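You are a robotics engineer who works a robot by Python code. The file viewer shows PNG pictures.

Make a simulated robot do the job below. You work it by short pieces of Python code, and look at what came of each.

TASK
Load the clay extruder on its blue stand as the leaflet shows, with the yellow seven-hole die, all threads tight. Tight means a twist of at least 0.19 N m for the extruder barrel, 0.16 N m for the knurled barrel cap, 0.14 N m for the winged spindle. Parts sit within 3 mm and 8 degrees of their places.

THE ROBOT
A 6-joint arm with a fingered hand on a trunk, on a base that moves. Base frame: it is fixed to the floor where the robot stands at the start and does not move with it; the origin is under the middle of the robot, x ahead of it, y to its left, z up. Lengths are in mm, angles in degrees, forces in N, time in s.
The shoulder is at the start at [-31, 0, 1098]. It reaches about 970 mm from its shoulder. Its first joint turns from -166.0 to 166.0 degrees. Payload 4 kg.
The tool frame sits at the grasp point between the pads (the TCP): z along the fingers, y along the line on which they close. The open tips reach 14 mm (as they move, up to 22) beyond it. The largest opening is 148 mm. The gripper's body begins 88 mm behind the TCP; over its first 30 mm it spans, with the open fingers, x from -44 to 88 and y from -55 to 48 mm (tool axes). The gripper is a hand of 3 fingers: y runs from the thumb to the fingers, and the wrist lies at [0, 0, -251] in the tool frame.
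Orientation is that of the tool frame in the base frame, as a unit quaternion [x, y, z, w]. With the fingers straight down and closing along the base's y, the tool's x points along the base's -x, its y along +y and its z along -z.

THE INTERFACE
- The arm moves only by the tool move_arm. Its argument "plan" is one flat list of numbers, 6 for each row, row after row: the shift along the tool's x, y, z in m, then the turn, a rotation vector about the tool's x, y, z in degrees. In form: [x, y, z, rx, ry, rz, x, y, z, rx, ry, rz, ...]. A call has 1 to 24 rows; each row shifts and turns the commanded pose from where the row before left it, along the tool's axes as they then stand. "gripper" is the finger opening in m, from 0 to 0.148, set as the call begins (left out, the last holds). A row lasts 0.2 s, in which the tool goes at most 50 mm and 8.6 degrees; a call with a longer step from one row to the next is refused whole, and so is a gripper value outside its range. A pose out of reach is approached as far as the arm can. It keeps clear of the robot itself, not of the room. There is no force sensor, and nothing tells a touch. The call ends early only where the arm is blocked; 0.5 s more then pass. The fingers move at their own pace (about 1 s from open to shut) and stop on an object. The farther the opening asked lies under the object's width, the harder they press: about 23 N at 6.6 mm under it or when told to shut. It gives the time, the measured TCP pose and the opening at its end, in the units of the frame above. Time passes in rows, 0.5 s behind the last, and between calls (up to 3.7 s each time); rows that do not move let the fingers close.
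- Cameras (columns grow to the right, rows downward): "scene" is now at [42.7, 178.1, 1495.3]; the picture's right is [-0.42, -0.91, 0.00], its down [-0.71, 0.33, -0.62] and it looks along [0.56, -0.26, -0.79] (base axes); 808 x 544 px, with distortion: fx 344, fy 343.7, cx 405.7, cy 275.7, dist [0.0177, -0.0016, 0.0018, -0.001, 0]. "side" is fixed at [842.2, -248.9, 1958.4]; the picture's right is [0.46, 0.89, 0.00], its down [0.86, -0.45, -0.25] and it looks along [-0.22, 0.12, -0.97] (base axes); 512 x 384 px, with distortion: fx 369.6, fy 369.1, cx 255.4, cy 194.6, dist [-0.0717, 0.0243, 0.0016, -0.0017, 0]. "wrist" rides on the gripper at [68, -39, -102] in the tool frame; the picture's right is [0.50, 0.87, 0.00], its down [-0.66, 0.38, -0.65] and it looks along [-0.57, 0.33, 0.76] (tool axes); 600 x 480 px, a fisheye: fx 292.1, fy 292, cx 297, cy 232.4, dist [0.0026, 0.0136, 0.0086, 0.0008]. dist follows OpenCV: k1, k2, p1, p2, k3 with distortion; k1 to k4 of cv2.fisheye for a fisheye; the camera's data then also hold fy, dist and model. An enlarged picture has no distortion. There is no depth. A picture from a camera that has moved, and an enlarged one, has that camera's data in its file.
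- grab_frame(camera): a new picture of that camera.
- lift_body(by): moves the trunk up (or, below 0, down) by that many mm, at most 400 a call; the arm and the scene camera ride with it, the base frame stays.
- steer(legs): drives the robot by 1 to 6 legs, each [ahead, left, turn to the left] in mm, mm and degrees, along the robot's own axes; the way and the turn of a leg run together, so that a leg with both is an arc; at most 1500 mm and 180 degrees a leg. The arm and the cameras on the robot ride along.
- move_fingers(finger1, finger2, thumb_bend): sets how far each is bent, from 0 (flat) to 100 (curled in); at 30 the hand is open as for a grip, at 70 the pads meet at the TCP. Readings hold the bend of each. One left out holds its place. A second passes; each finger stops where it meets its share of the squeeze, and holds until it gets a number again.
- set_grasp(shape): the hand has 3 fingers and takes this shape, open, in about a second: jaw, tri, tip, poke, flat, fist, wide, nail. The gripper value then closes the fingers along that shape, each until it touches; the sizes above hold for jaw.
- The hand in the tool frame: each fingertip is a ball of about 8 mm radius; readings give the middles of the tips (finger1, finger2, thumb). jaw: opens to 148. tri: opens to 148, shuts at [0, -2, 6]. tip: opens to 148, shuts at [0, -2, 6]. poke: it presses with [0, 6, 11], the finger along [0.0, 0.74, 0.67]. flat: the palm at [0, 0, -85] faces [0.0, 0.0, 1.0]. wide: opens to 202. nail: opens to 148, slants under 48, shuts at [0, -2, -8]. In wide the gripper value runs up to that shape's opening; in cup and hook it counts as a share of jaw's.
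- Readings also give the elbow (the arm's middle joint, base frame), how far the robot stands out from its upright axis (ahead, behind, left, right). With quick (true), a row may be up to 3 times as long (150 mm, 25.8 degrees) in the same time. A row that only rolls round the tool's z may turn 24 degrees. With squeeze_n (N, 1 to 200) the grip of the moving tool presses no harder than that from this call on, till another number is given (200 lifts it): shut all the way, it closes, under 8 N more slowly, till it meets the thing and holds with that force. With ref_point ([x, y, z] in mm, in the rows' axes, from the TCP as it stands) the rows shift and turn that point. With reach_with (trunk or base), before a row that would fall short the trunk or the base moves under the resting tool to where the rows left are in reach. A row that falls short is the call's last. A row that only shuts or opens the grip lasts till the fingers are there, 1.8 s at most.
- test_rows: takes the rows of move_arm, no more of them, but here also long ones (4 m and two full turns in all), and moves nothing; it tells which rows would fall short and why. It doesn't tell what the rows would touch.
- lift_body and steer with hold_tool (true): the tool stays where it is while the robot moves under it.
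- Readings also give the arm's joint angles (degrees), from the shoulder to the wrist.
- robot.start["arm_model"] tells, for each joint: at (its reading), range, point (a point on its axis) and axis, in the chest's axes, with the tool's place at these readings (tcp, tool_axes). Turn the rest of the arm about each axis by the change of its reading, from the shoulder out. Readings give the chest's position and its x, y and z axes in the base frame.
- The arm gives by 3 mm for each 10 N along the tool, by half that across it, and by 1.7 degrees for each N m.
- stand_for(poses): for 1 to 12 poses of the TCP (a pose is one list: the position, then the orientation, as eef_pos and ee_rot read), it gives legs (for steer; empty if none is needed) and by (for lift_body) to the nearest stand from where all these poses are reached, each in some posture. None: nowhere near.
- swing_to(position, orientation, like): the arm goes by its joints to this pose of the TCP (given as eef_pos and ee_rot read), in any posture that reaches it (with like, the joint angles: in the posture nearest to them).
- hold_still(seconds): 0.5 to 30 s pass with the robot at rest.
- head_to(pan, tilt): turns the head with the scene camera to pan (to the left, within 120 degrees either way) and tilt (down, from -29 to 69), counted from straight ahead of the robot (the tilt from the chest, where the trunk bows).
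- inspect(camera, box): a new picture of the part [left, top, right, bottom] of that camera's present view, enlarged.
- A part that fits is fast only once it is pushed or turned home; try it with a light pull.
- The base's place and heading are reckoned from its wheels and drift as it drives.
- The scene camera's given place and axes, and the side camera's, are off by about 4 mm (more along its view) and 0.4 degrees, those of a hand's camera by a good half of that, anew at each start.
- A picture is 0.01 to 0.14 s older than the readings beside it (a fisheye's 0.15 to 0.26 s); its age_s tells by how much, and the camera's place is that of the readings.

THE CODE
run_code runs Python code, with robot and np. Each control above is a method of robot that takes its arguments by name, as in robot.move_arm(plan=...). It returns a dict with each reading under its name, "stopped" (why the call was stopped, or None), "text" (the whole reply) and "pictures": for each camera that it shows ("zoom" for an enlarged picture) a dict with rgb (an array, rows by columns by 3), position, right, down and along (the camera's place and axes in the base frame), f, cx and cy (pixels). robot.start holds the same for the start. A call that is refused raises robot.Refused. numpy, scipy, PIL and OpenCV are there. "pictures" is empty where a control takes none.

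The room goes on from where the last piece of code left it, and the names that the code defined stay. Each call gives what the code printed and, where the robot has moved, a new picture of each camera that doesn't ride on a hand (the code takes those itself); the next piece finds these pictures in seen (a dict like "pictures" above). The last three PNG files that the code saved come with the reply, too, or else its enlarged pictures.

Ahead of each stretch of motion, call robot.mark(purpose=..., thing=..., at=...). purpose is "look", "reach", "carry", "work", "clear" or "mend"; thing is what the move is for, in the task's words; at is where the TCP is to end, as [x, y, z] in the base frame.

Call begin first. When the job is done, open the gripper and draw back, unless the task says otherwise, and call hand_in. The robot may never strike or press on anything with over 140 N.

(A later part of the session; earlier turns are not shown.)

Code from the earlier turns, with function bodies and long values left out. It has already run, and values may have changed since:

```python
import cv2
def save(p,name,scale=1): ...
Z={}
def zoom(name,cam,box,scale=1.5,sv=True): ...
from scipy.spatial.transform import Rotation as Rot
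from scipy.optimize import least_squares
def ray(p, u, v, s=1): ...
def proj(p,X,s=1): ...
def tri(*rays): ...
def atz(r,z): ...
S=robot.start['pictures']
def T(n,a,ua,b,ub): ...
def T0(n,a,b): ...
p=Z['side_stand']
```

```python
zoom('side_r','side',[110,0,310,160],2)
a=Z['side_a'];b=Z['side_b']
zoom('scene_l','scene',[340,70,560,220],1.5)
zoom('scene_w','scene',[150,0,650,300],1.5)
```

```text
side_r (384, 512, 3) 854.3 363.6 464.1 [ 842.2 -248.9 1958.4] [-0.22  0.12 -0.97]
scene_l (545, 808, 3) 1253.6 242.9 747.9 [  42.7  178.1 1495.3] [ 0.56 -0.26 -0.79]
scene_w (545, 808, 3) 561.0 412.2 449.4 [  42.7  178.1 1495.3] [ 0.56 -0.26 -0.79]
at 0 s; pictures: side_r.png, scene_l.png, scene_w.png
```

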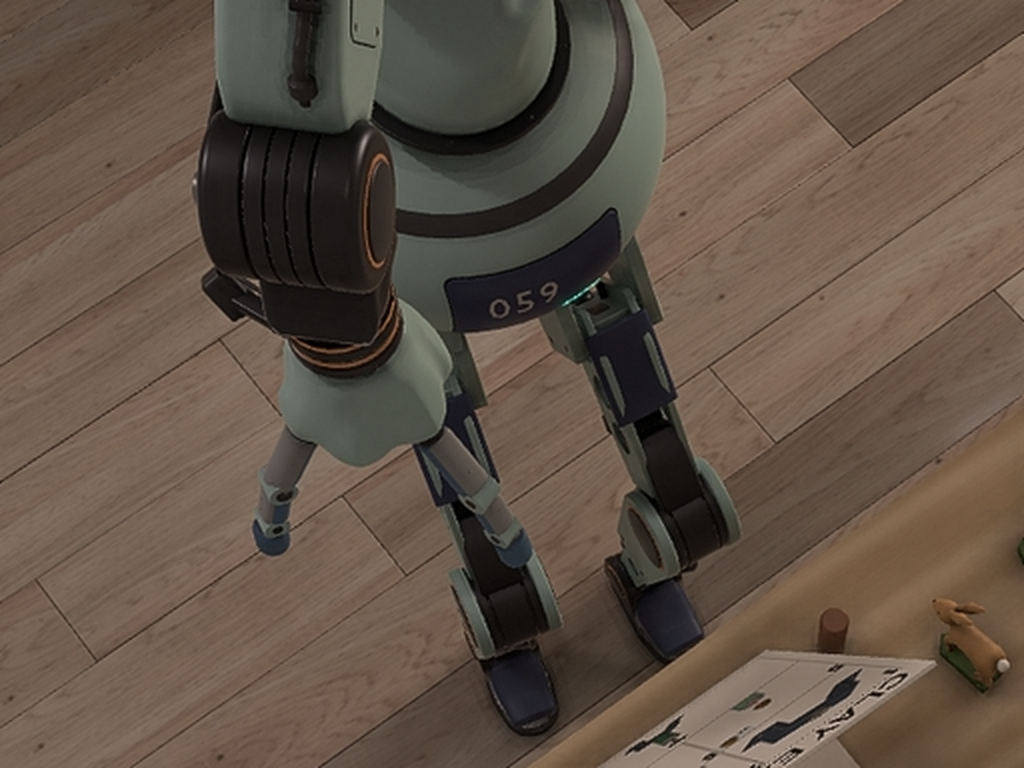

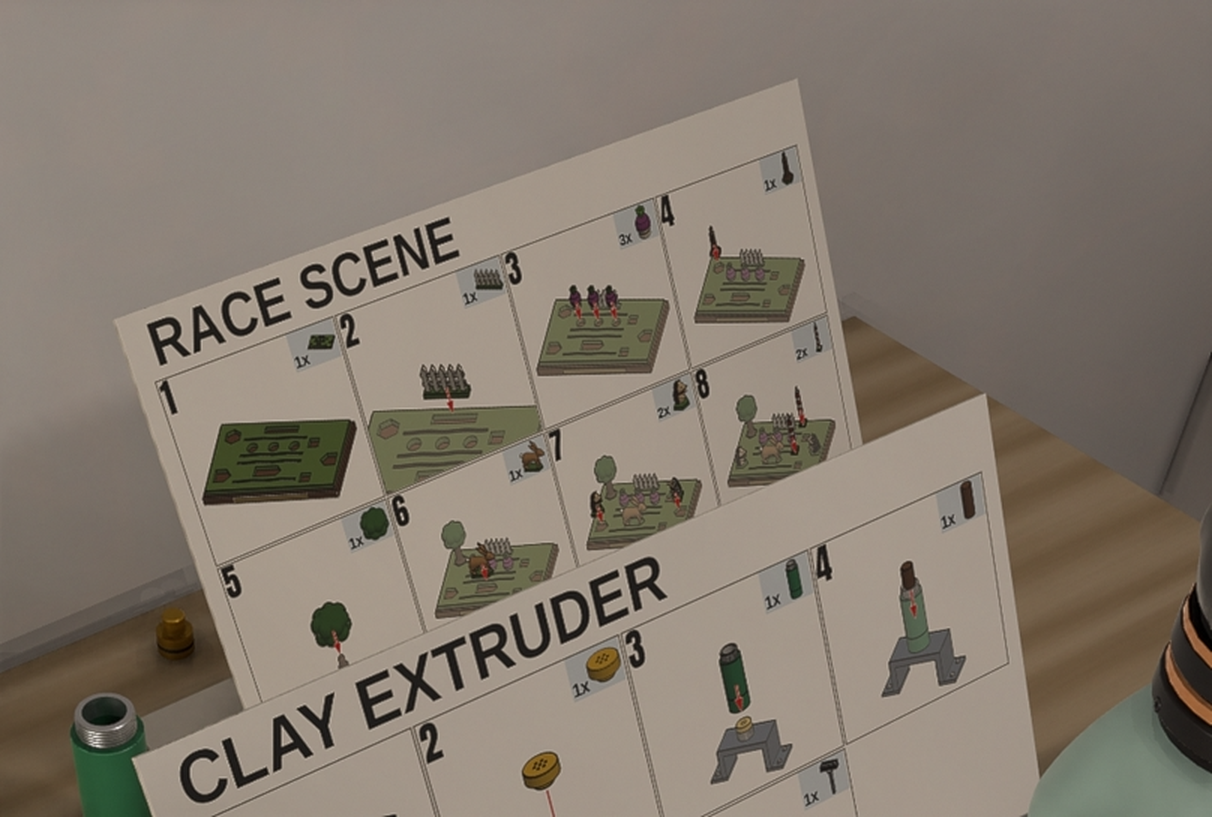

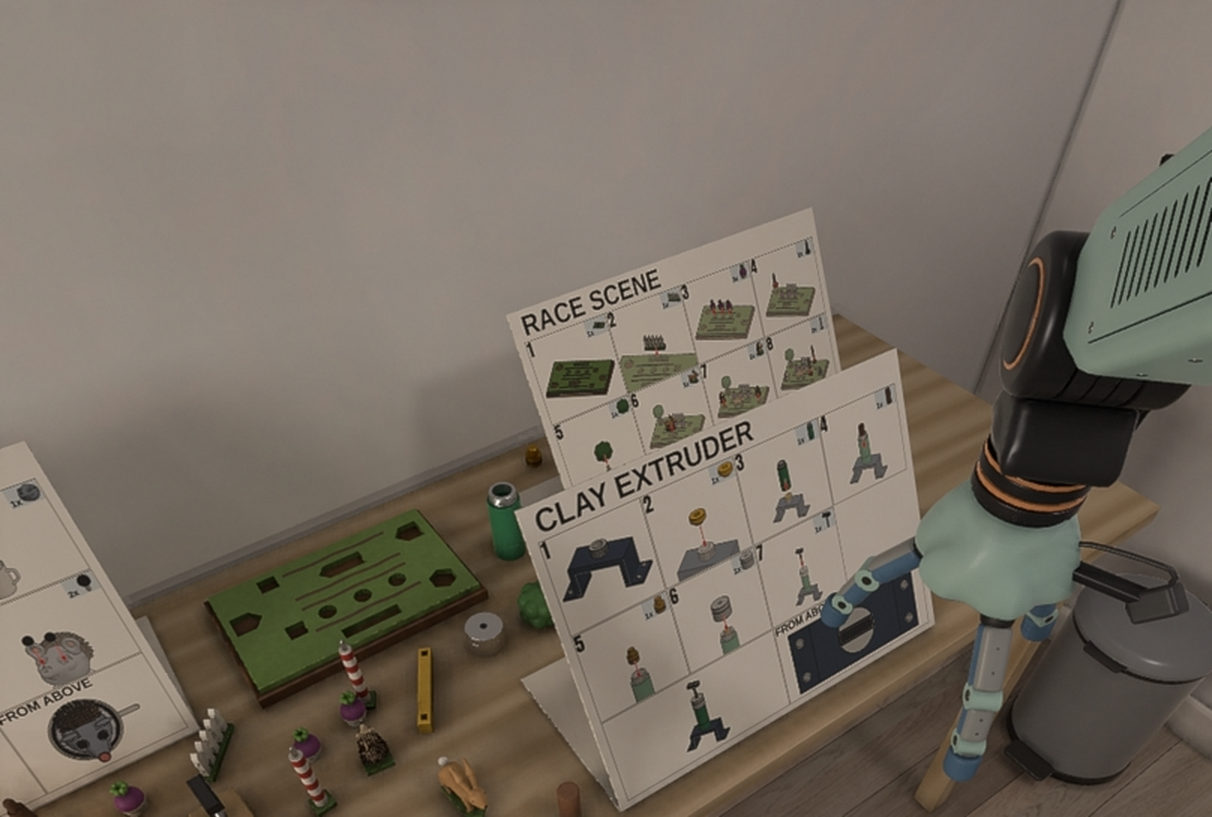

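```python
T('clayleaf TL','side_a',(778,153),'scene_l',(134,756))
T('clayleaf TR','side_a',(141,606),'scene_l',(986,394))
T('clayleaf BL','side_a',(603,141),'scene_w',(621,809))
T('clayleaf BR','side_a',(106,488),'scene_w',(933,625))
T('race TL','side_b',(830,183),'scene_l',(116,320))
T('race TR','side_b',(176,719),'scene_l',(797,79))
T('leafbase corner','side_a',(769,352),'scene_w',(521,680))
for n,uv in dict(raceBL=(617,51),raceBR=(116,444),racebackL=(800,274),racebackR=(296,695),tb1=(1023,272),tb2=(450,760),wl1=(1023,305),wl2=(485,766)).items(): print(n,atz(ray(Z['side_b'],*uv,2),780))
for n,uv in dict(fe1=(0,517),fe2=(705,0),lbR=(268,718)).items(): print(n,atz(ray(Z['side_a'],*uv,2),780))
for n,uv in dict(f1=(535,728),f2=(680,655)).items(): print(n,atz(ray(Z['side_r'],*uv,2),15))
for z in (650,700,750,800,850):
    print(z,[atz(ray(Z['side_r'],*uv,2),z) for uv in [(480,332),(600,290),(665,150),(655,40)]])
T0('mug leaf TR',(511,88),(162,181))
print(atz(ray(S['side'],393,156),780),atz(ray(S['scene'],230,296),780))
P=dict(die=[429.5,319.1,811],spindle=[537.6,353.3,845],cap=[652.2,59.3,809],barrel=[781.1,-15.5,872.6],piston=[925.7,-102.3,806],clay=[414.5,58.2,827],stand=[575.3,-539.5,842])
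def q_down(yaw): # tool z down, tool x at azimuth yaw
    c,s=np.cos(np.radians(yaw)),np.sin(np.radians(yaw))
    return Rot.from_matrix(np.array([[c,s,0],[s,-c,0],[0,0,-1]]).T)
for n,pp in P.items():
    r=robot.stand_for(poses=[list(pp)+list(q_down(180).as_quat())]); print(n,r['text'])
```

```text
clayleaf TL [ 546.69   36.84 1047.06] [0.98, 0.98]
clayleaf TR [ 612.86 -378.43 1047.09] [3.6, 3.6]
clayleaf BL [397.44  12.83 787.76] [1.22, 1.22]
clayleaf BR [ 463.8  -402.39  785.04] [2.85, 2.85]
race TL [ 830.76  -58.93 1046.61] [2.53, 2.53]
race TR [ 907.44 -471.6  1047.14] [4.18, 4.18]
leafbase corner [586.78  42.78 781.69] [1.05, 1.05]
raceBL [682.68 -85.11 780.  ]
raceBR [ 760.87 -497.77  780.  ]
racebackL [871.75 -48.33 780.  ]
racebackR [ 951.54 -459.36  780.  ]
tb1 [939.18  84.35 780.  ]
tb2 [1029.73 -390.37  780.  ]
wl1 [957.55  73.02 780.  ]
wl2 [1042.86 -372.56  780.  ]
fe1 [ 449.54 -472.24  780.  ]
fe2 [331.35 133.09 780.  ]
lbR [ 654.54 -368.95  780.  ]
f1 [  65.6 -108.7   15. ]
f2 [61.68 90.57 15.  ]
650 [array([-33.01, -37.09, 650.  ]), array([-22.33,  74.07, 650.  ]), array([-124.1 ,  189.58,  650.  ]), array([-233.29,  234.76,  650.  ])]
700 [array([  0.44, -45.18, 700.  ]), array([ 10.7 ,  61.73, 700.  ]), array([-87.18, 172.82, 700.  ]), array([-192.19,  216.28,  700.  ])]
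750 [array([ 33.89, -53.28, 750.  ]), array([ 43.74,  49.39, 750.  ]), array([-50.25, 156.06, 750.  ]), array([-151.09,  197.79,  750.  ])]
800 [array([ 67.33, -61.37, 800.  ]), array([ 76.78,  37.04, 800.  ]), array([-13.32, 139.31, 800.  ]), array([-109.99,  179.31,  800.  ])]
850 [array([100.78, -69.47, 850.  ]), array([109.82,  24.7 , 850.  ]), array([ 23.6 , 122.55, 850.  ]), array([-68.89, 160.83, 850.  ])]
mug leaf TR [ 703.28  414.8  1173.36] [85.39, 85.39]
[667.53 373.66 780.  ] [677.3  370.41 780.  ]
die legs: []
by: 0.0
spindle legs: [[75.0, 75.0, 0.0]]
by: 0.0
cap legs: [[150.0, 0.0, 0.0]]
by: 0.0
barrel legs: [[225.0, 0.0, 0.0]]
by: 0.0
piston legs: [[375.0, -75.0, 0.0]]
by: -200.0
clay legs: []
by: 0.0
stand legs: [[150.0, -225.0, 0.0]]
by: 0.0
at 0 s; pictures: scene, side
```

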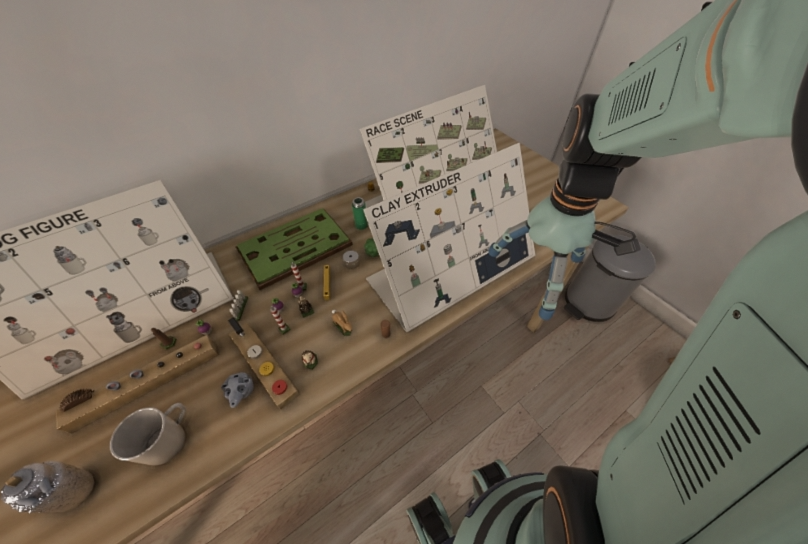

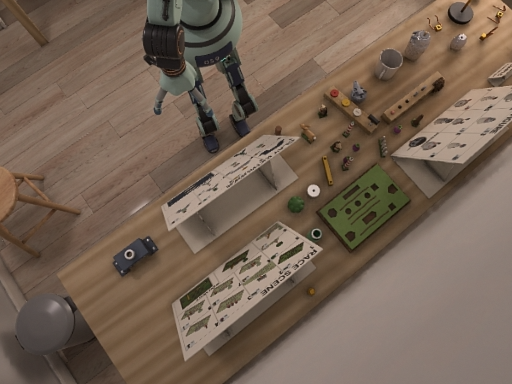

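```python
AM=robot.start['arm_model']
q0=np.array(AM['at']); AX=[np.array(a,float) for a in AM['axis']]; PT=[np.array(a,float) for a in AM['point']]
RNG=np.array(AM['range']); TCP0=np.array(AM['tcp']); R0=np.array(AM['tool_axes']).T
def fk(q,chest):
    cp,cR=chest
    R=np.eye(3);t=np.zeros(3);pts=[];axs=[];Rs=[]
    for i in range(7):
        pts.append(cR@(R@PT[i]+t)+cp); axs.append(cR@R@AX[i])
        if i!=2:
            Ri=Rot.from_rotvec(AX[i]/np.linalg.norm(AX[i])*np.radians(q[i]-q0[i])).as_matrix()
            t=R@(PT[i]-Ri@PT[i])+t; R=R@Ri
        Rs.append(cR@R)
    return cR@(R@TCP0+t)+cp, cR@R@R0, pts, axs
def chest_of(r): return np.array(r['chest position'],float),np.array(r['chest axes'],float).T
cur=robot.start
print(fk(q0,chest_of(cur))[:2])
def pose(r): return np.array(r['eef_pos'],float),Rot.from_quat(r['ee_rot'])
def rows_to(p0,Ra,p1,Rb):
    return list(Ra.inv().apply(np.array(p1)-p0)/1000)+list(np.degrees((Ra.inv()*Rb).as_rotvec()))
p0,Ra=pose(cur)
for x in (520,560,600,640,670,700):
    r=robot.test_rows(plan=rows_to(p0,Ra,[x,0,810],Ra)); print(x,r['text'])
print(r.keys())
```

```text
(array([ 293.59, -182.1 , 1029.71]), array([[-1.,  0.,  0.],
       [ 0.,  1., -0.],
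       [-0., -0., -1.]]))
520 every row is in reach
fingertips at the last pose, as now bent (base frame): [[450.0, 41.0, 804.0], [592.0, 41.0, 804.0], [521.0, -82.0, 804.0]]
560 every row is in reach
fingertips at the last pose, as now bent (base frame): [[490.0, 41.0, 804.0], [632.0, 41.0, 804.0], [561.0, -82.0, 804.0]]
600 every row is in reach
fingertips at the last pose, as now bent (base frame): [[530.0, 41.0, 804.0], [672.0, 41.0, 804.0], [601.0, -82.0, 804.0]]
640 every row is in reach
fingertips at the last pose, as now bent (base frame): [[570.0, 41.0, 804.0], [712.0, 41.0, 804.0], [641.0, -82.0, 804.0]]
670 every row is in reach
fingertips at the last pose, as now bent (base frame): [[600.0, 41.0, 804.0], [742.0, 41.0, 804.0], [671.0, -82.0, 804.0]]
700 would fall short: row 1 (row 1: the arm is stretched; short by 10.0 mm and 0.0 degrees; the last pose is in reach with the trunk moved by 50.0 mm; with reach_with the robot looks for a place from which the rows are in reach)
fingertips at the last pose, as now bent (base frame): [[630.0, 41.0, 804.0], [772.0, 41.0, 804.0], [701.0, -82.0, 804.0]]
dict_keys(['stopped', 'text', 'would fall short', 'fingertips at the last pose, as now bent (base frame)', 'pictures'])
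at 0 s; pictures: scene, side
```

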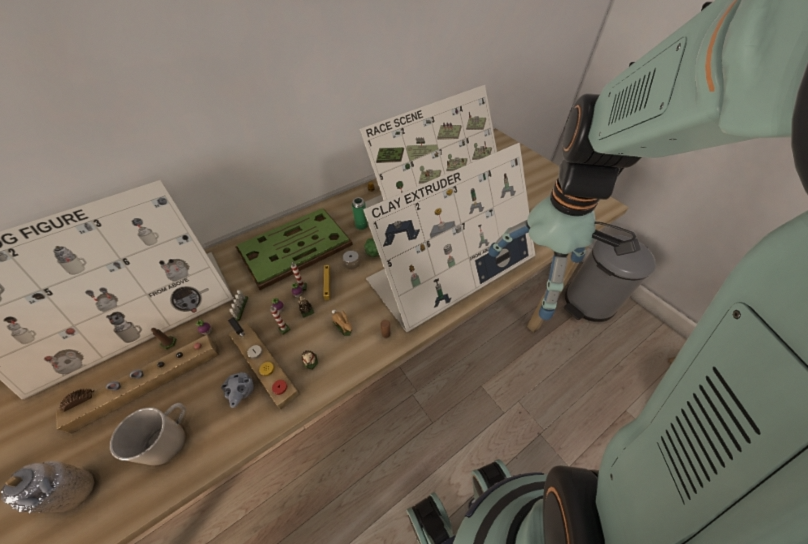

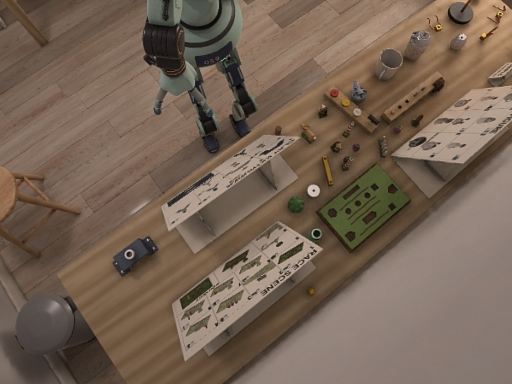

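```python
sh=np.array([-31,0,1098.])
def Rz(a): return Rot.from_euler('z',a,degrees=True)
def path_rows(p0,Ra,wps):
    rows=[];p=np.array(p0,float);R=Ra
    for (pp,RR) in wps:
        rows+=rows_to(p,R,pp,RR);p=np.array(pp,float);R=RR
    return rows
for az in (25,35,45,55,65,75):
  for d,z in ((550,760),(550,1000),(620,790),(310,780),(310,1080)):
    wps=[]
    for k in np.linspace(0.25,1,4):
        a=np.radians(-30+(az+30)*k); dd=370+(d-370)*k
        wps.append(([sh[0]+dd*np.cos(a),dd*np.sin(a),1030+(z-1030)*k],Rz((az+30)*k)*Ra))
    r=robot.test_rows(plan=path_rows(p0,Ra,wps)); print(az,d,z,r['text'].split('\n')[0][:170])
```

```text
25 550 760 every row is in reach
25 550 1000 every row is in reach
25 620 790 every row is in reach
25 310 780 every row is in reach
25 310 1080 every row is in reach
35 550 760 every row is in reach
35 550 1000 every row is in reach
35 620 790 every row is in reach
35 310 780 every row is in reach
35 310 1080 every row is in reach
45 550 760 every row is in reach
45 550 1000 every row is in reach
45 620 790 every row is in reach
45 310 780 every row is in reach
45 310 1080 every row is in reach
55 550 760 every row is in reach
55 550 1000 every row is in reach
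55 620 790 every row is in reach
55 310 780 every row is in reach
55 310 1080 every row is in reach
65 550 760 every row is in reach
65 550 1000 every row is in reach
65 620 790 every row is in reach
65 310 780 every row is in reach
65 310 1080 every row is in reach
75 550 760 every row is in reach
75 550 1000 every row is in reach
75 620 790 every row is in reach
75 310 780 every row is in reach
75 310 1080 every row is in reach
at 0 s; pictures: scene, side
```

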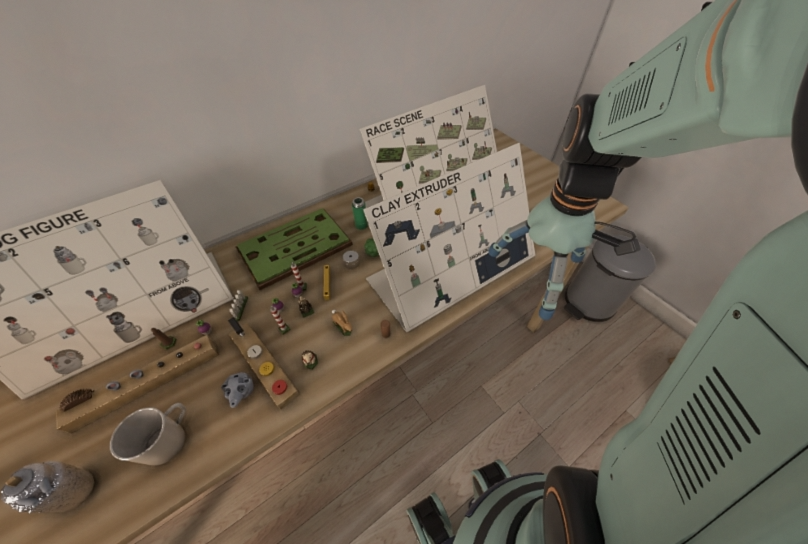

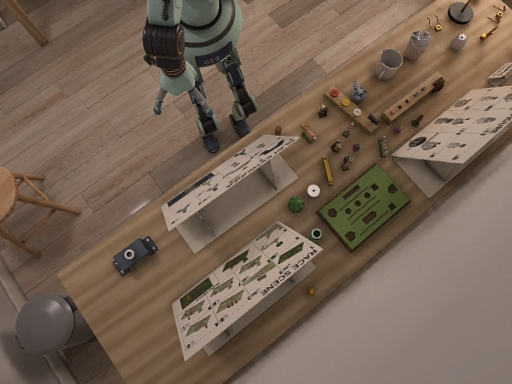

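```python
TH=np.radians(11.0); NA=np.array([np.cos(TH),np.sin(TH),0]); NB=np.array([-np.sin(TH),np.cos(TH),0])
def ab(p): p=np.array(p,float); return np.array([p@NA,p@NB,p[2]])
def xy(a,b,z): return NA*a+NB*b+np.array([0,0,z])
for n,pp in P.items(): print(n,ab(pp))
def quad(A,B,C,D,step=5):
    A,B,C,D=[np.array(x,float) for x in (A,B,C,D)]
    n=int(np.linalg.norm(B-A)/step)+2;m=int(np.linalg.norm(D-A)/step)+2
    u,v=np.meshgrid(np.linspace(0,1,n),np.linspace(0,1,m));u=u.reshape(-1,1);v=v.reshape(-1,1)
    return A*(1-u)*(1-v)+B*u*(1-v)+C*u*v+D*(1-u)*v
OB={}
OB['clayleaf']=quad([397,12,780],[463.8,-403,780],[613,-378.4,1048],[547,37,1048])
OB['race']=quad([682.7,-85.1,780],[760.9,-497.8,780],[908.5,-471.6,1048],[831.5,-58.9,1048])
OB['wall']=quad(xy(953,100,780),xy(953,-700,780),xy(953,-700,1400),xy(953,100,1400),8)
def ik(p,R,chest,qs):
    idx=[0,1,3,4,5,6]; Rm=R.as_matrix()
    def f(x):
        q=np.zeros(7);q[idx]=x; pp,RR,_,_=fk(q,chest)
        return np.r_[pp-p,Rot.from_matrix(Rm.T@RR).as_rotvec()*300]
    s=least_squares(f,np.array(qs,float)[idx],method='lm'); q=np.zeros(7);q[idx]=s.x
    return q,np.linalg.norm(s.fun)
def segd(Pts,A,B):
    d=B-A;t=np.clip((Pts-A)@d/max(d@d,1e-9),0,1); return np.linalg.norm(Pts-A-t[:,None]*d,axis=1)
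def caps(q,chest):
    p,R,pts,axs=fk(q,chest); W=pts[5]; L=lambda *v:p+R@np.array(v,float)
    C={'upper':(pts[1],pts[3],65),'fore':(W-axs[4]*330,W-axs[4]*50,50),'wristh':(W-axs[5]*18,W+axs[5]*18,48),
       'neck':(L(0,0,-215),L(0,0,-150),42),'palm':(L(0,0,-118),L(0,0,-105),49),'cam':(L(70,-40,-108),L(45,-26,-150),22)}
    for i,a in enumerate((30,150,270)):
        c,s=np.cos(np.radians(a)),np.sin(np.radians(a))
        C['f%da'%i]=(L(40*c,40*s,-88),L(46*c,46*s,-35),11);C['f%db'%i]=(L(46*c,46*s,-35),L(26*c,26*s,10),10)
    return C
def clear(q,chest,ob=None):
    C=caps(q,chest);out=[]
    for on,Pts in (ob or OB).items():
        best=min((segd(Pts,A,B).min()-r,cn) for cn,(A,B,r) in C.items()); out.append((on,best[1],round(float(best[0]),1)))
    return out
def chest_at(a,b,hd,z=1160,bow=6):
    R=(Rz(hd)*Rot.from_euler('y',bow,degrees=True)).as_matrix(); s=xy(a,b,z)
    return s-R@np.array([30,0,0.]),R
def tool(camaz,tilt_a=0,tilt_b=0):
    # camaz: azimuth (base) in which the wrist camera stands out; tilt_a: wrist leans toward +a, tilt_b: toward +b
    R=q_down(camaz-30)
    return Rot.from_rotvec(np.radians(tilt_a)*NB-np.radians(tilt_b)*NA)*R
print(tool(100).apply([68,-39,-102]))
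qs=[0,40,0,60,0,70,0]
for sa,sb in [(200,-250),(240,-250),(240,-150),(240,-50),(240,50),(260,-250),(260,-150)]:
  for tb in (0,6,10,15):
    ch=chest_at(sa,sb,20)
    q,e=ik(np.array([925.7,-102.3,812]),tool(101,0,tb),ch,qs)
    print(sa,sb,tb,q.round(0),round(e,1),clear(q,ch))
```

```text
die [482.5  231.28 811.  ]
spindle [595.14 244.23 845.  ]
cap [651.53 -66.24 809.  ]
barrel [ 763.79 -164.26  872.6 ]
piston [ 889.17 -277.05  806.  ]
clay [417.99 -21.96 827.  ]
stand [ 461.79 -639.36  842.  ]
[-13.39  77.24 102.  ]
200 -250 0 [11. 71.  0. 44.  1. 59. 27.] 0.0 [('clayleaf', 'upper', 88.1), ('race', 'fore', 6.0), ('wall', 'f0a', 13.4)]
200 -250 6 [ 9. 71.  0. 44. -6. 59. 33.] 0.0 [('clayleaf', 'upper', 88.0), ('race', 'fore', 4.9), ('wall', 'f0a', 13.1)]
200 -250 10 [  8.  71.   0.  44. -11.  60.  37.] 0.0 [('clayleaf', 'upper', 86.1), ('race', 'fore', 2.8), ('wall', 'f0a', 13.0)]
200 -250 15 [  6.  72.   0.  43. -16.  61.  42.] 0.0 [('clayleaf', 'upper', 81.6), ('race', 'fore', -1.4), ('wall', 'wristh', 12.3)]
240 -250 0 [11. 63.  0. 62.  2. 49. 27.] 0.0 [('clayleaf', 'upper', 121.5), ('race', 'fore', 16.4), ('wall', 'f0a', 13.4)]
240 -250 6 [ 9. 63.  0. 62. -7. 49. 34.] 0.0 [('clayleaf', 'upper', 121.3), ('race', 'fore', 15.4), ('wall', 'f0a', 13.1)]
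240 -250 10 [  7.  63.   0.  62. -12.  50.  39.] 0.0 [('clayleaf', 'upper', 120.0), ('race', 'fore', 13.6), ('wall', 'f0a', 13.0)]
240 -250 15 [  6.  64.   0.  61. -19.  51.  45.] 0.0 [('clayleaf', 'upper', 117.0), ('race', 'fore', 10.0), ('wall', 'wristh', 11.2)]
240 -150 0 [20. 65.  0. 57.  3. 52. 18.] 0.0 [('clayleaf', 'upper', 113.6), ('race', 'fore', 14.5), ('wall', 'wristh', 12.1)]
240 -150 6 [18. 65.  0. 59. -5. 50. 25.] 0.0 [('clayleaf', 'upper', 116.4), ('race', 'fore', 14.1), ('wall', 'f0a', 13.1)]
240 -150 10 [ 16.  64.   0.  60. -11.  49.  30.] 0.0 [('clayleaf', 'upper', 116.9), ('race', 'fore', 12.7), ('wall', 'f0a', 13.0)]
240 -150 15 [ 14.  64.   0.  60. -18.  49.  36.] 0.0 [('clayleaf', 'upper', 116.1), ('race', 'fore', 10.5), ('wall', 'f0a', 13.4)]
240 -50 0 [28. 71.  0. 45.  3. 59.  9.] 0.0 [('clayleaf', 'upper', 88.2), ('race', 'fore', 8.4), ('wall', 'wristh', 9.7)]
240 -50 6 [26. 69.  0. 49. -4. 55. 15.] 0.0 [('clayleaf', 'upper', 96.9), ('race', 'fore', 9.5), ('wall', 'wristh', 11.3)]
240 -50 10 [25. 69.  0. 51. -9. 52. 20.] 0.0 [('clayleaf', 'upper', 100.6), ('race', 'fore', 8.8), ('wall', 'wristh', 12.8)]
240 -50 15 [ 23.  68.   0.  53. -16.  51.  26.] 0.0 [('clayleaf', 'upper', 103.1), ('race', 'fore', 9.1), ('wall', 'f0a', 13.4)]
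240 50 0 [35. 87.  0. 12.  4. 75.  3.] 7.3 [('clayleaf', 'upper', 0.6), ('race', 'fore', -14.7), ('wall', 'wristh', 16.1)]
240 50 6 [34. 83.  0. 20. -2. 69.  6.] 0.0 [('clayleaf', 'upper', 22.7), ('race', 'fore', -8.7), ('wall', 'wristh', 8.7)]
240 50 10 [32. 79.  0. 30. -7. 63. 10.] 0.0 [('clayleaf', 'upper', 48.4), ('race', 'fore', -2.5), ('wall', 'wristh', 9.7)]
240 50 15 [ 31.  76.   0.  36. -13.  58.  15.] 0.0 [('clayleaf', 'upper', 63.5), ('race', 'fore', 4.7), ('wall', 'wristh', 11.2)]
260 -250 0 [11. 60.  0. 69.  2. 45. 27.] 0.0 [('clayleaf', 'upper', 128.7), ('race', 'fore', 20.0), ('wall', 'f0a', 13.4)]
260 -250 6 [ 9. 60.  0. 69. -7. 45. 35.] 0.0 [('clayleaf', 'upper', 128.4), ('race', 'fore', 19.0), ('wall', 'f0a', 13.1)]
260 -250 10 [  7.  60.   0.  69. -13.  46.  41.] 0.0 [('clayleaf', 'upper', 127.3), ('race', 'fore', 17.3), ('wall', 'wristh', 12.7)]
260 -250 15 [  5.  61.   0.  68. -20.  48.  47.] 0.0 [('clayleaf', 'upper', 124.8), ('race', 'fore', 14.0), ('wall', 'wristh', 10.6)]
260 -150 0 [20. 62.  0. 65.  3. 48. 17.] 0.0 [('clayleaf', 'upper', 123.0), ('race', 'fore', 18.5), ('wall', 'wristh', 12.0)]
260 -150 6 [18. 61.  0. 66. -6. 46. 25.] 0.0 [('clayleaf', 'upper', 125.0), ('race', 'fore', 18.1), ('wall', 'f0a', 13.1)]
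260 -150 10 [ 16.  61.   0.  67. -12.  45.  31.] 0.0 [('clayleaf', 'upper', 125.3), ('race', 'fore', 16.6), ('wall', 'f0a', 13.0)]
260 -150 15 [ 14.  61.   0.  68. -19.  45.  38.] 0.0 [('clayleaf', 'upper', 124.4), ('race', 'fore', 14.4), ('wall', 'wristh', 13.4)]
at 0 s; pictures: none, as the robot has not moved
```

```python
zoom('side_c','side',[0,240,190,384],2)
zoom('scene_c','scene',[470,0,760,380],1.5)
zoom('side_m','side',[380,60,512,210],2)
```

```text
side_c (384, 512, 3) 939.8 676.0 -115.9 [ 842.2 -248.9 1958.4] [-0.22  0.12 -0.97]
scene_c (545, 808, 3) 495.8 219.0 395.1 [  42.7  178.1 1495.3] [ 0.56 -0.26 -0.79]
side_m (384, 512, 3) 906.3 -162.2 345.6 [ 842.2 -248.9 1958.4] [-0.22  0.12 -0.97]
at 0 s; pictures: side_c.png, scene_c.png, side_m.png
```

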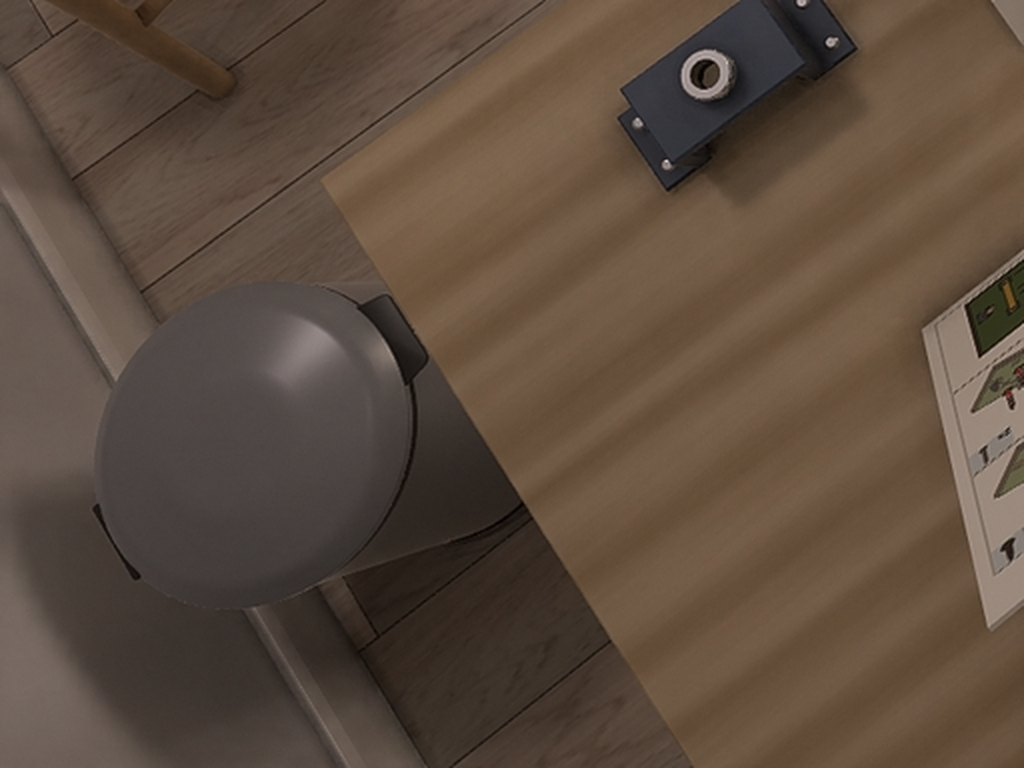

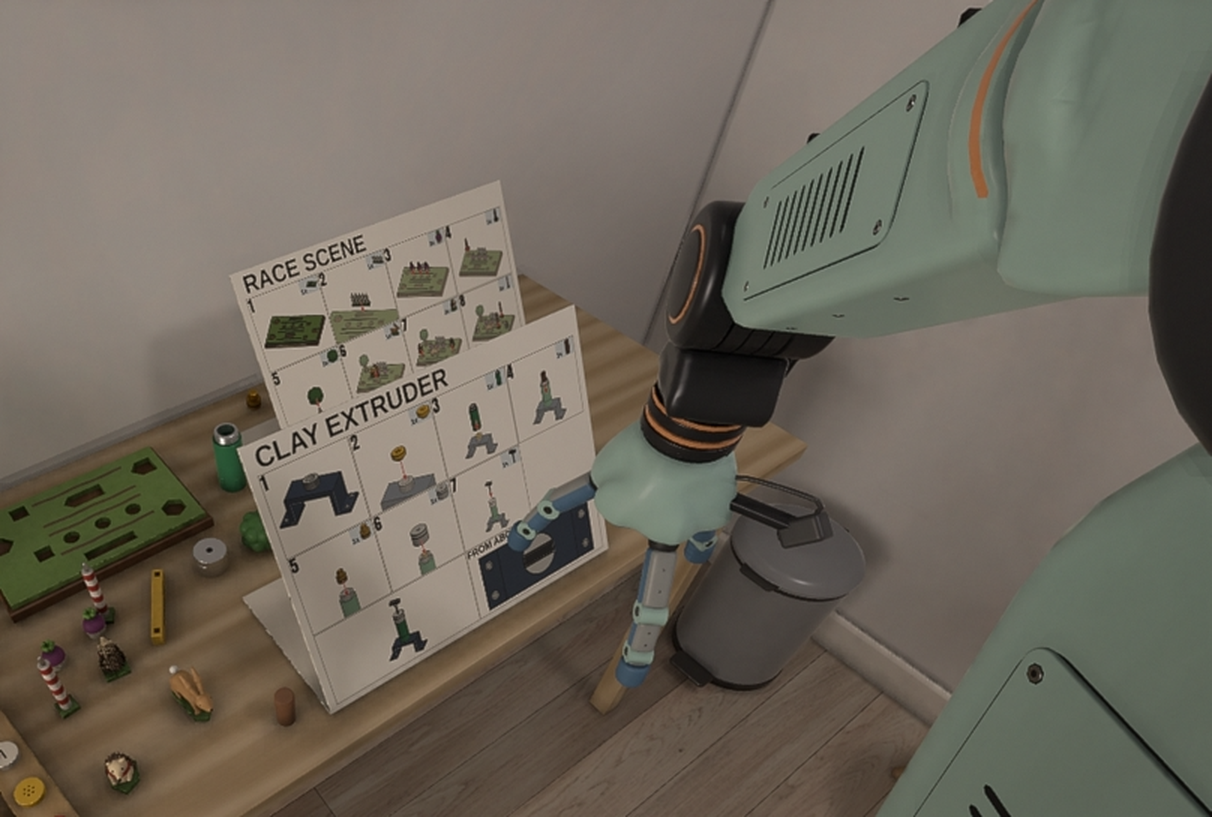

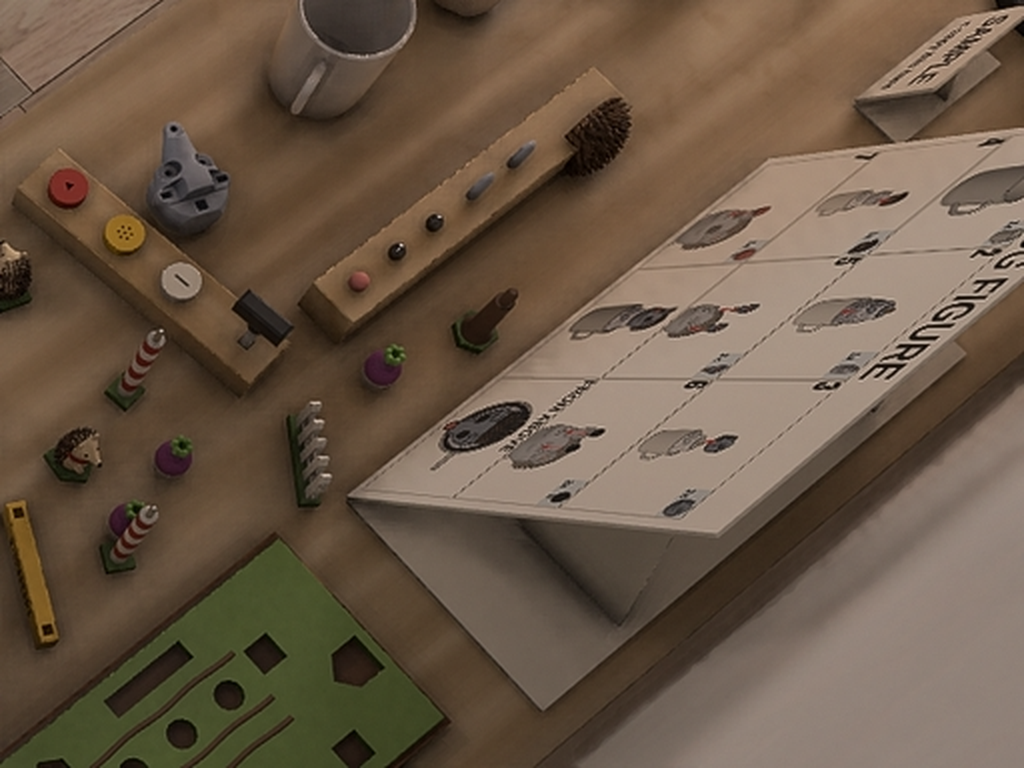

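```python
sk=[ab(atz(ray(Z['side_c'],*uv,2),0)) for uv in [(8,68),(142,291),(357,648),(428,766)]]; print(sk)
for uv in [(772,2),(700,198),(648,340)]:
    o,d=ray(Z['scene_c'],*uv,1.5); o=ab(o); d=ab(d)
    for bw in (np.mean([s[1] for s in sk])-15,):
        print(o+d*(bw-o[1])/d[1])
print(ab(atz(ray(Z['side_c'],321,178,2),780)))
print(ab(atz(ray(Z['scene_l'],852,317,1.5),780)))
print('mug leaf',ab(atz(ray(Z['side_m'],348,497,2),780)),ab(atz(ray(Z['side_m'],720,534,2),1047)))
zoom('scene_pw','scene',[290,160,400,230],1.5)
```

```text
[array([ -231.31, -1377.34,     0.  ]), array([   51.07, -1378.9 ,     0.  ]), array([  471.23, -1380.86,     0.  ]), array([  602.08, -1381.52,     0.  ])]
[  925.23 -1394.66  1110.7 ]
[  920.77 -1394.66   783.58]
[  915.86 -1394.66   452.33]
[ 350.34 -871.99  780.  ]
[ 924.4 -882.2  780. ]
mug leaf [720.31 234.34 780.  ] [ 871.71  229.79 1047.  ]
scene_pw (545, 808, 3) 2534.0 849.7 867.2 [  42.7  178.1 1495.3] [ 0.56 -0.26 -0.79]
at 0 s; pictures: scene_pw.png
```

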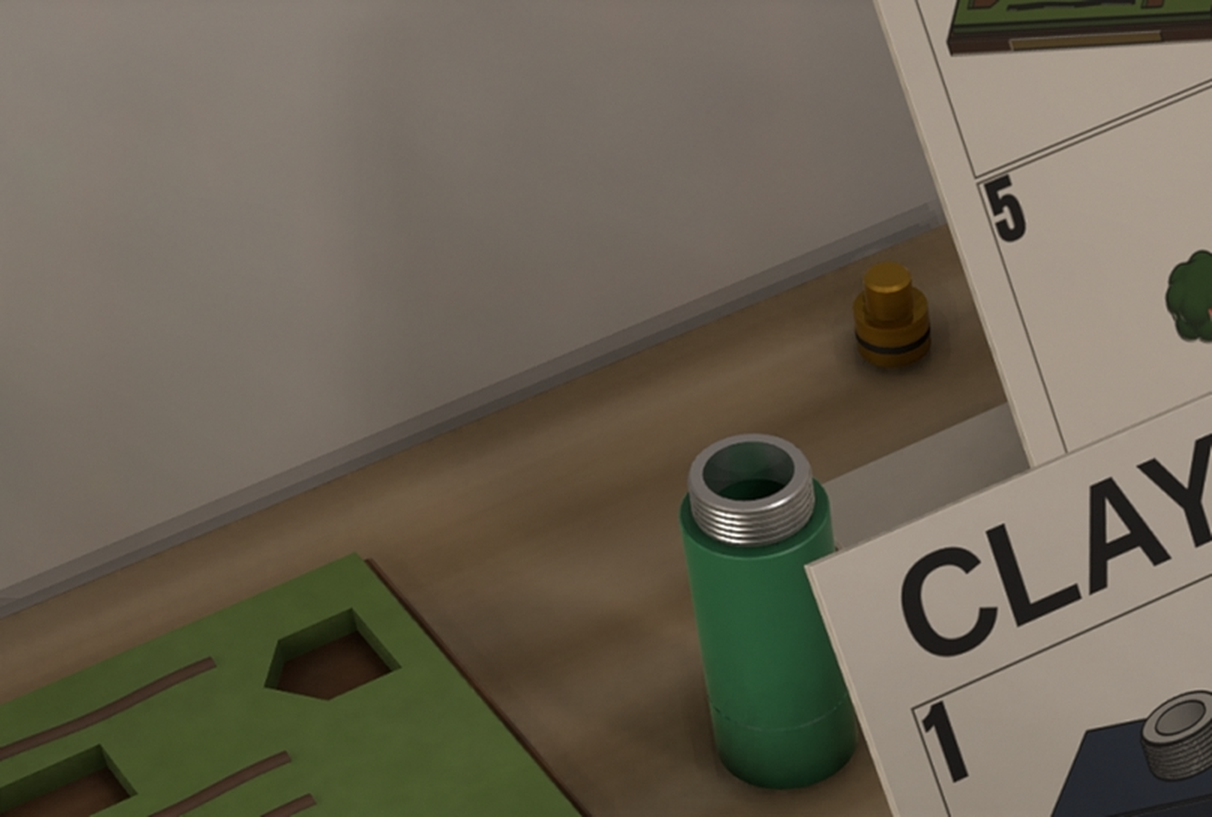

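```python
zoom('scene_f','scene',[470,200,620,340],1.5)
zoom('scene_die','scene',[238,348,298,392],1.5)
zoom('side_die','side',[326,86,366,116],2)
```

```text
scene_f (545, 808, 3) 1339.2 -136.3 295.0 [  42.7  178.1 1495.3] [ 0.56 -0.26 -0.79]
scene_die (545, 808, 3) 4275.1 2103.6 -891.8 [  42.7  178.1 1495.3] [ 0.56 -0.26 -0.79]
side_die (384, 512, 3) 4551.6 -873.9 1360.3 [ 842.2 -248.9 1958.4] [-0.22  0.12 -0.97]
at 0 s; pictures: scene_f.png, scene_die.png, side_die.png
```

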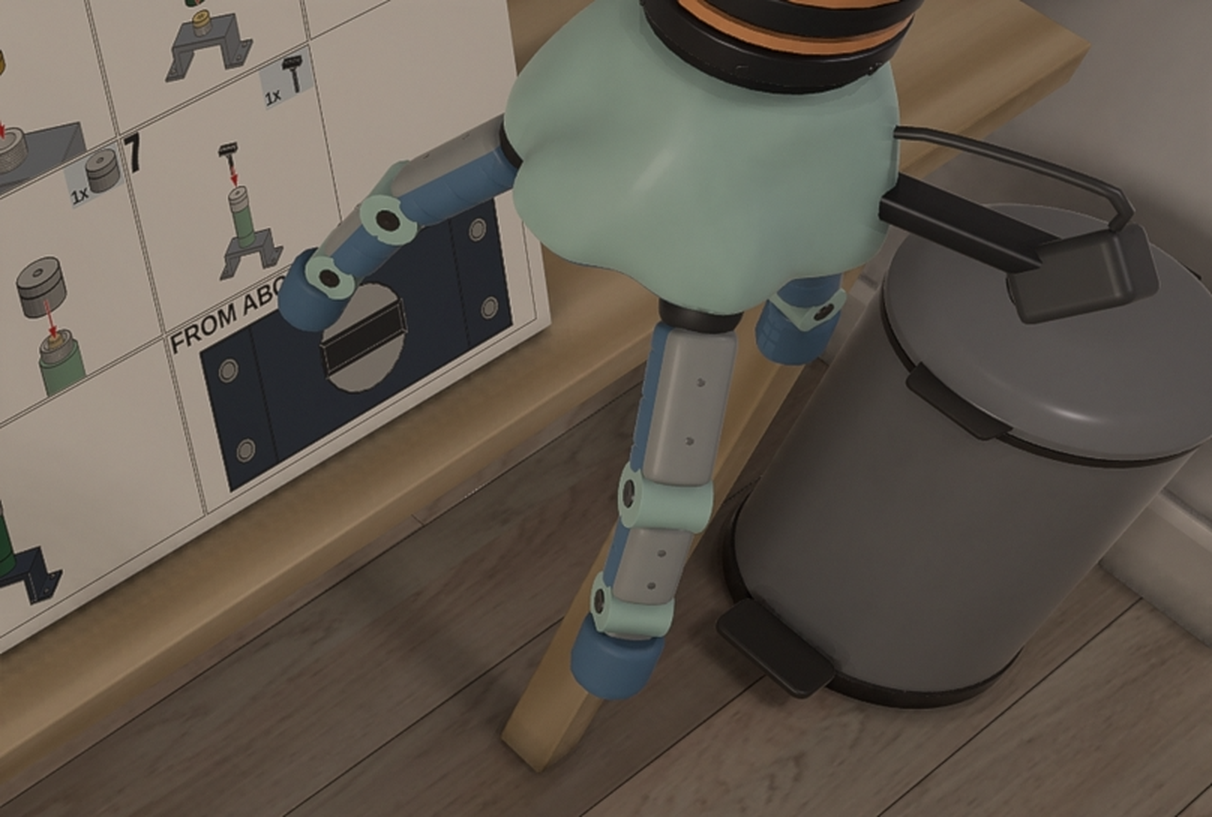

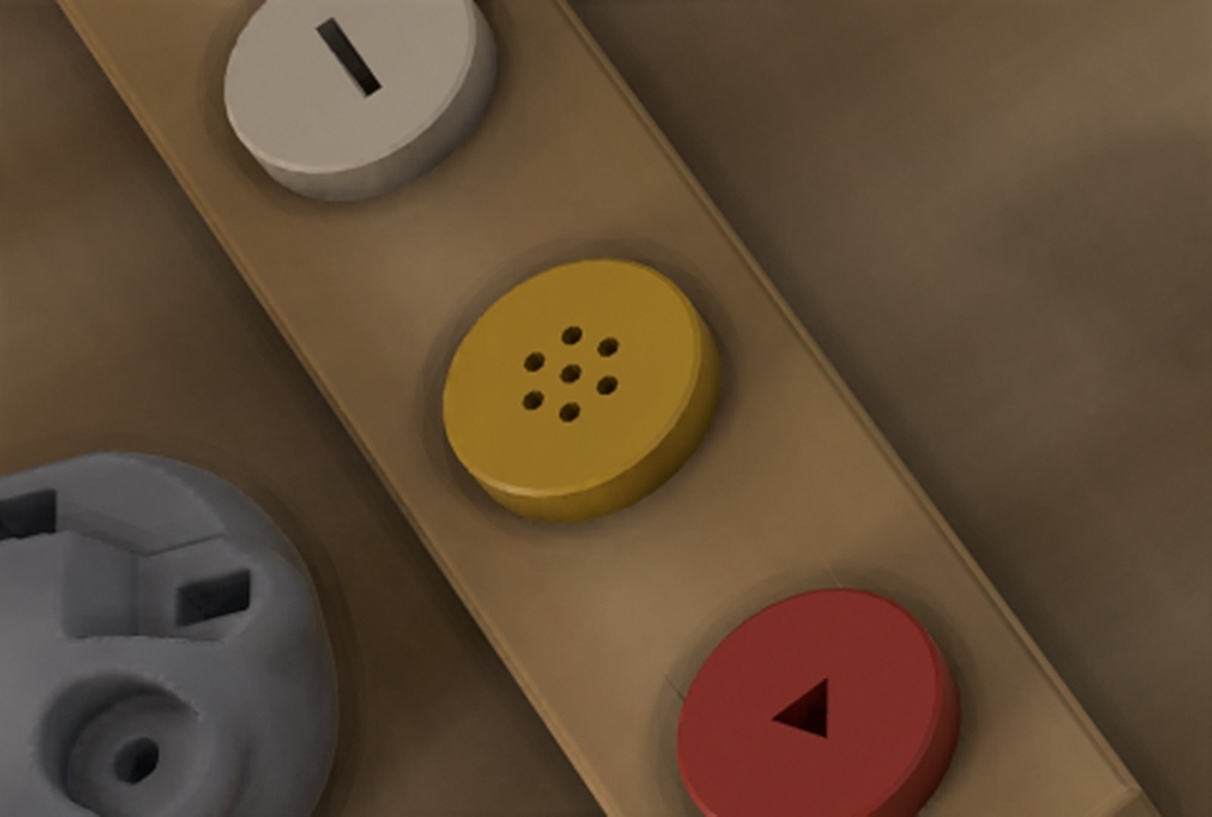

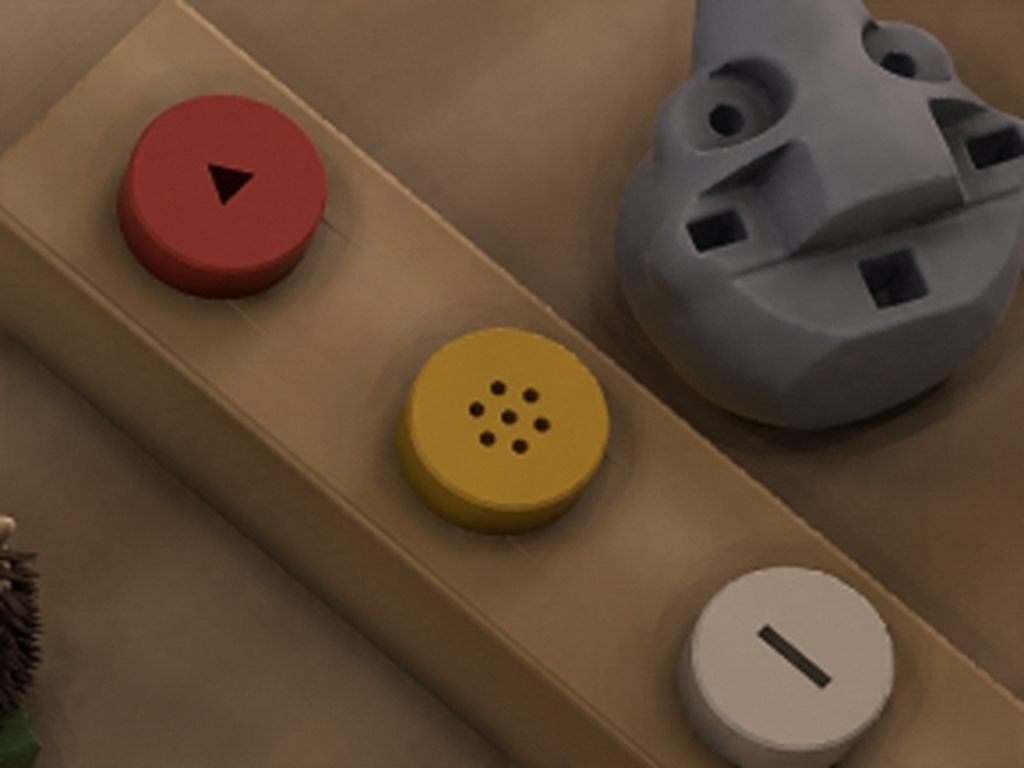

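```python
def circ(c,r,n=72,axis=(0,0,1)):
    axis=np.array(axis,float);axis/=np.linalg.norm(axis);u=np.cross(axis,[0.3,1,0.1]);u/=np.linalg.norm(u);v=np.cross(axis,u)
    t=np.linspace(0,2*np.pi,n)[:,None]; return np.array(c,float)+r*(np.cos(t)*u+np.sin(t)*v)
def fitcirc(p,uvs,z,s):
    X=np.array([atz(ray(p,*uv,s),z)[:2] for uv in uvs])
    r=least_squares(lambda k:np.linalg.norm(X-k[:2],axis=1)-k[2],np.r_[X.mean(0),10]); return r.x, np.abs(r.fun).max()
def zfor(p,uv,c,r,s,z0):
    o=ray(p,*uv,s); f=lambda z:np.linalg.norm(atz(o,z[0])[:2]-c[:2])-r
    return least_squares(f,[z0]).x[0]
k,e=fitcirc(Z['scene_die'],[(600,259),(444,400),(520,497),(704,340),(500,297),(620,470),(670,280)],811,1.5);print('die',k,e, zfor(Z['scene_die'],(640,499),k,k[2],1.5,800),zfor(Z['scene_die'],(570,521),k,k[2],1.5,800))
k,e=fitcirc(Z['side_die'],[(505,327),(610,425),(510,511),(405,418)],811,2);print('die',k,e,zfor(Z['side_die'],(490,532),k,k[2],2,800))
k,e=fitcirc(Z['side_stand'],[(352,378),(420,304),(487,370),(418,438)],842,2);print('collar out',k,e,zfor(Z['side_stand'],(503,385),k,k[2],2,830))
k,e=fitcirc(Z['side_stand'],[(378,372),(420,329),(461,371),(419,413)],842,2);print('collar in',k,e)
k,e=fitcirc(Z['side_bar'],[(461,167),(527,103),(594,167),(528,231)],809,2);print('cap',k,e)
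k,e=fitcirc(Z['side_bar'],[(513,166),(527,153),(541,167),(528,180)],809,2);print('caphole',k,e)
k,e=fitcirc(Z['scene_bar'],[(466,668),(530,617),(591,660),(525,711)],809,1.5);print('cap',k,e,zfor(Z['scene_bar'],(535,767),k,k[2],1.5,780))
k,e=fitcirc(Z['scene_pis'],[(321,480),(412,415),(503,468),(412,527)],872.6,1.5);print('bar neck',k,e)
k2,e=fitcirc(Z['scene_pis'],[(342,474),(412,425),(479,466),(410,514)],872.6,1.5);print('bar bore',k2,e)
print('neck bottom',zfor(Z['scene_pis'],(418,580),k,k[2],1.5,860))
k3,e=fitcirc(Z['scene_pis'],[(309,535),(420,598),(530,520),(350,580)],861,1.5);print('bar body',k3,e)
k,e=fitcirc(Z['side_bar'],[(508,622),(560,571),(612,622),(560,674)],872.6,2);print('bar neck side',k,e)
k,e=fitcirc(Z['side_bar'],[(519,622),(560,582),(601,622),(560,663)],872.6,2);print('bar bore side',k,e)
k,e=fitcirc(Z['side_pis'],[(485,385),(528,340),(573,385),(528,430)],806,2);print('knob',k,e)
k,e=fitcirc(Z['side_pis'],[(447,386),(518,314),(589,386),(518,459)],795,2);print('pis body',k,e)
k,e=fitcirc(Z['side_clay'],[(347,280),(401,234),(453,285),(400,328)],826,2);print('clay',k,e)
k,e=fitcirc(Z['scene_clay'],[(441,335),(523,260),(606,330),(522,397)],826,1.5);print('clay',k,e,zfor(Z['scene_clay'],(537,573),k,k[2],1.5,780))
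```

```text
die [428.83 318.46  14.03] 0.4250431897959821 803.8435395978822 803.824149442762
die [429.6  319.33  14.22] 0.04476455532140555 804.8427552147731
collar out [ 575.29 -539.43   14.43] 0.08591794731054847 829.9149585851936
collar in [ 575.31 -539.45    8.97] 0.030749453206610156
cap [653.08  61.1   20.2 ] 0.026835109294982118
caphole [652.95  61.     4.25] 0.0005294010010201688
cap [651.27  57.62  20.24] 0.059771832516968715 780.5903353926813
bar neck [779.51 -17.59  14.99] 0.4279523129981264
bar bore [779.95 -17.49  11.58] 0.0031488830113044486
neck bottom 861.4593223214495
bar body [779.6  -17.87  18.78] 0.6341840931325144
bar neck side [782.12 -13.28  14.48] 0.02488733809931354
bar bore side [782.14 -13.29  11.4 ] 0.034847364773428424
knob [927.03 -99.29   6.86] 0.036323903236942456
pis body [927.21 -99.51  11.17] 0.06879539066904172
clay [414.89  59.61  10.25] 0.21499160160418107
clay [413.67  56.73  10.35] 0.28166052247820517 779.1600722493757
at 0 s; pictures: none, as the robot has not moved
```

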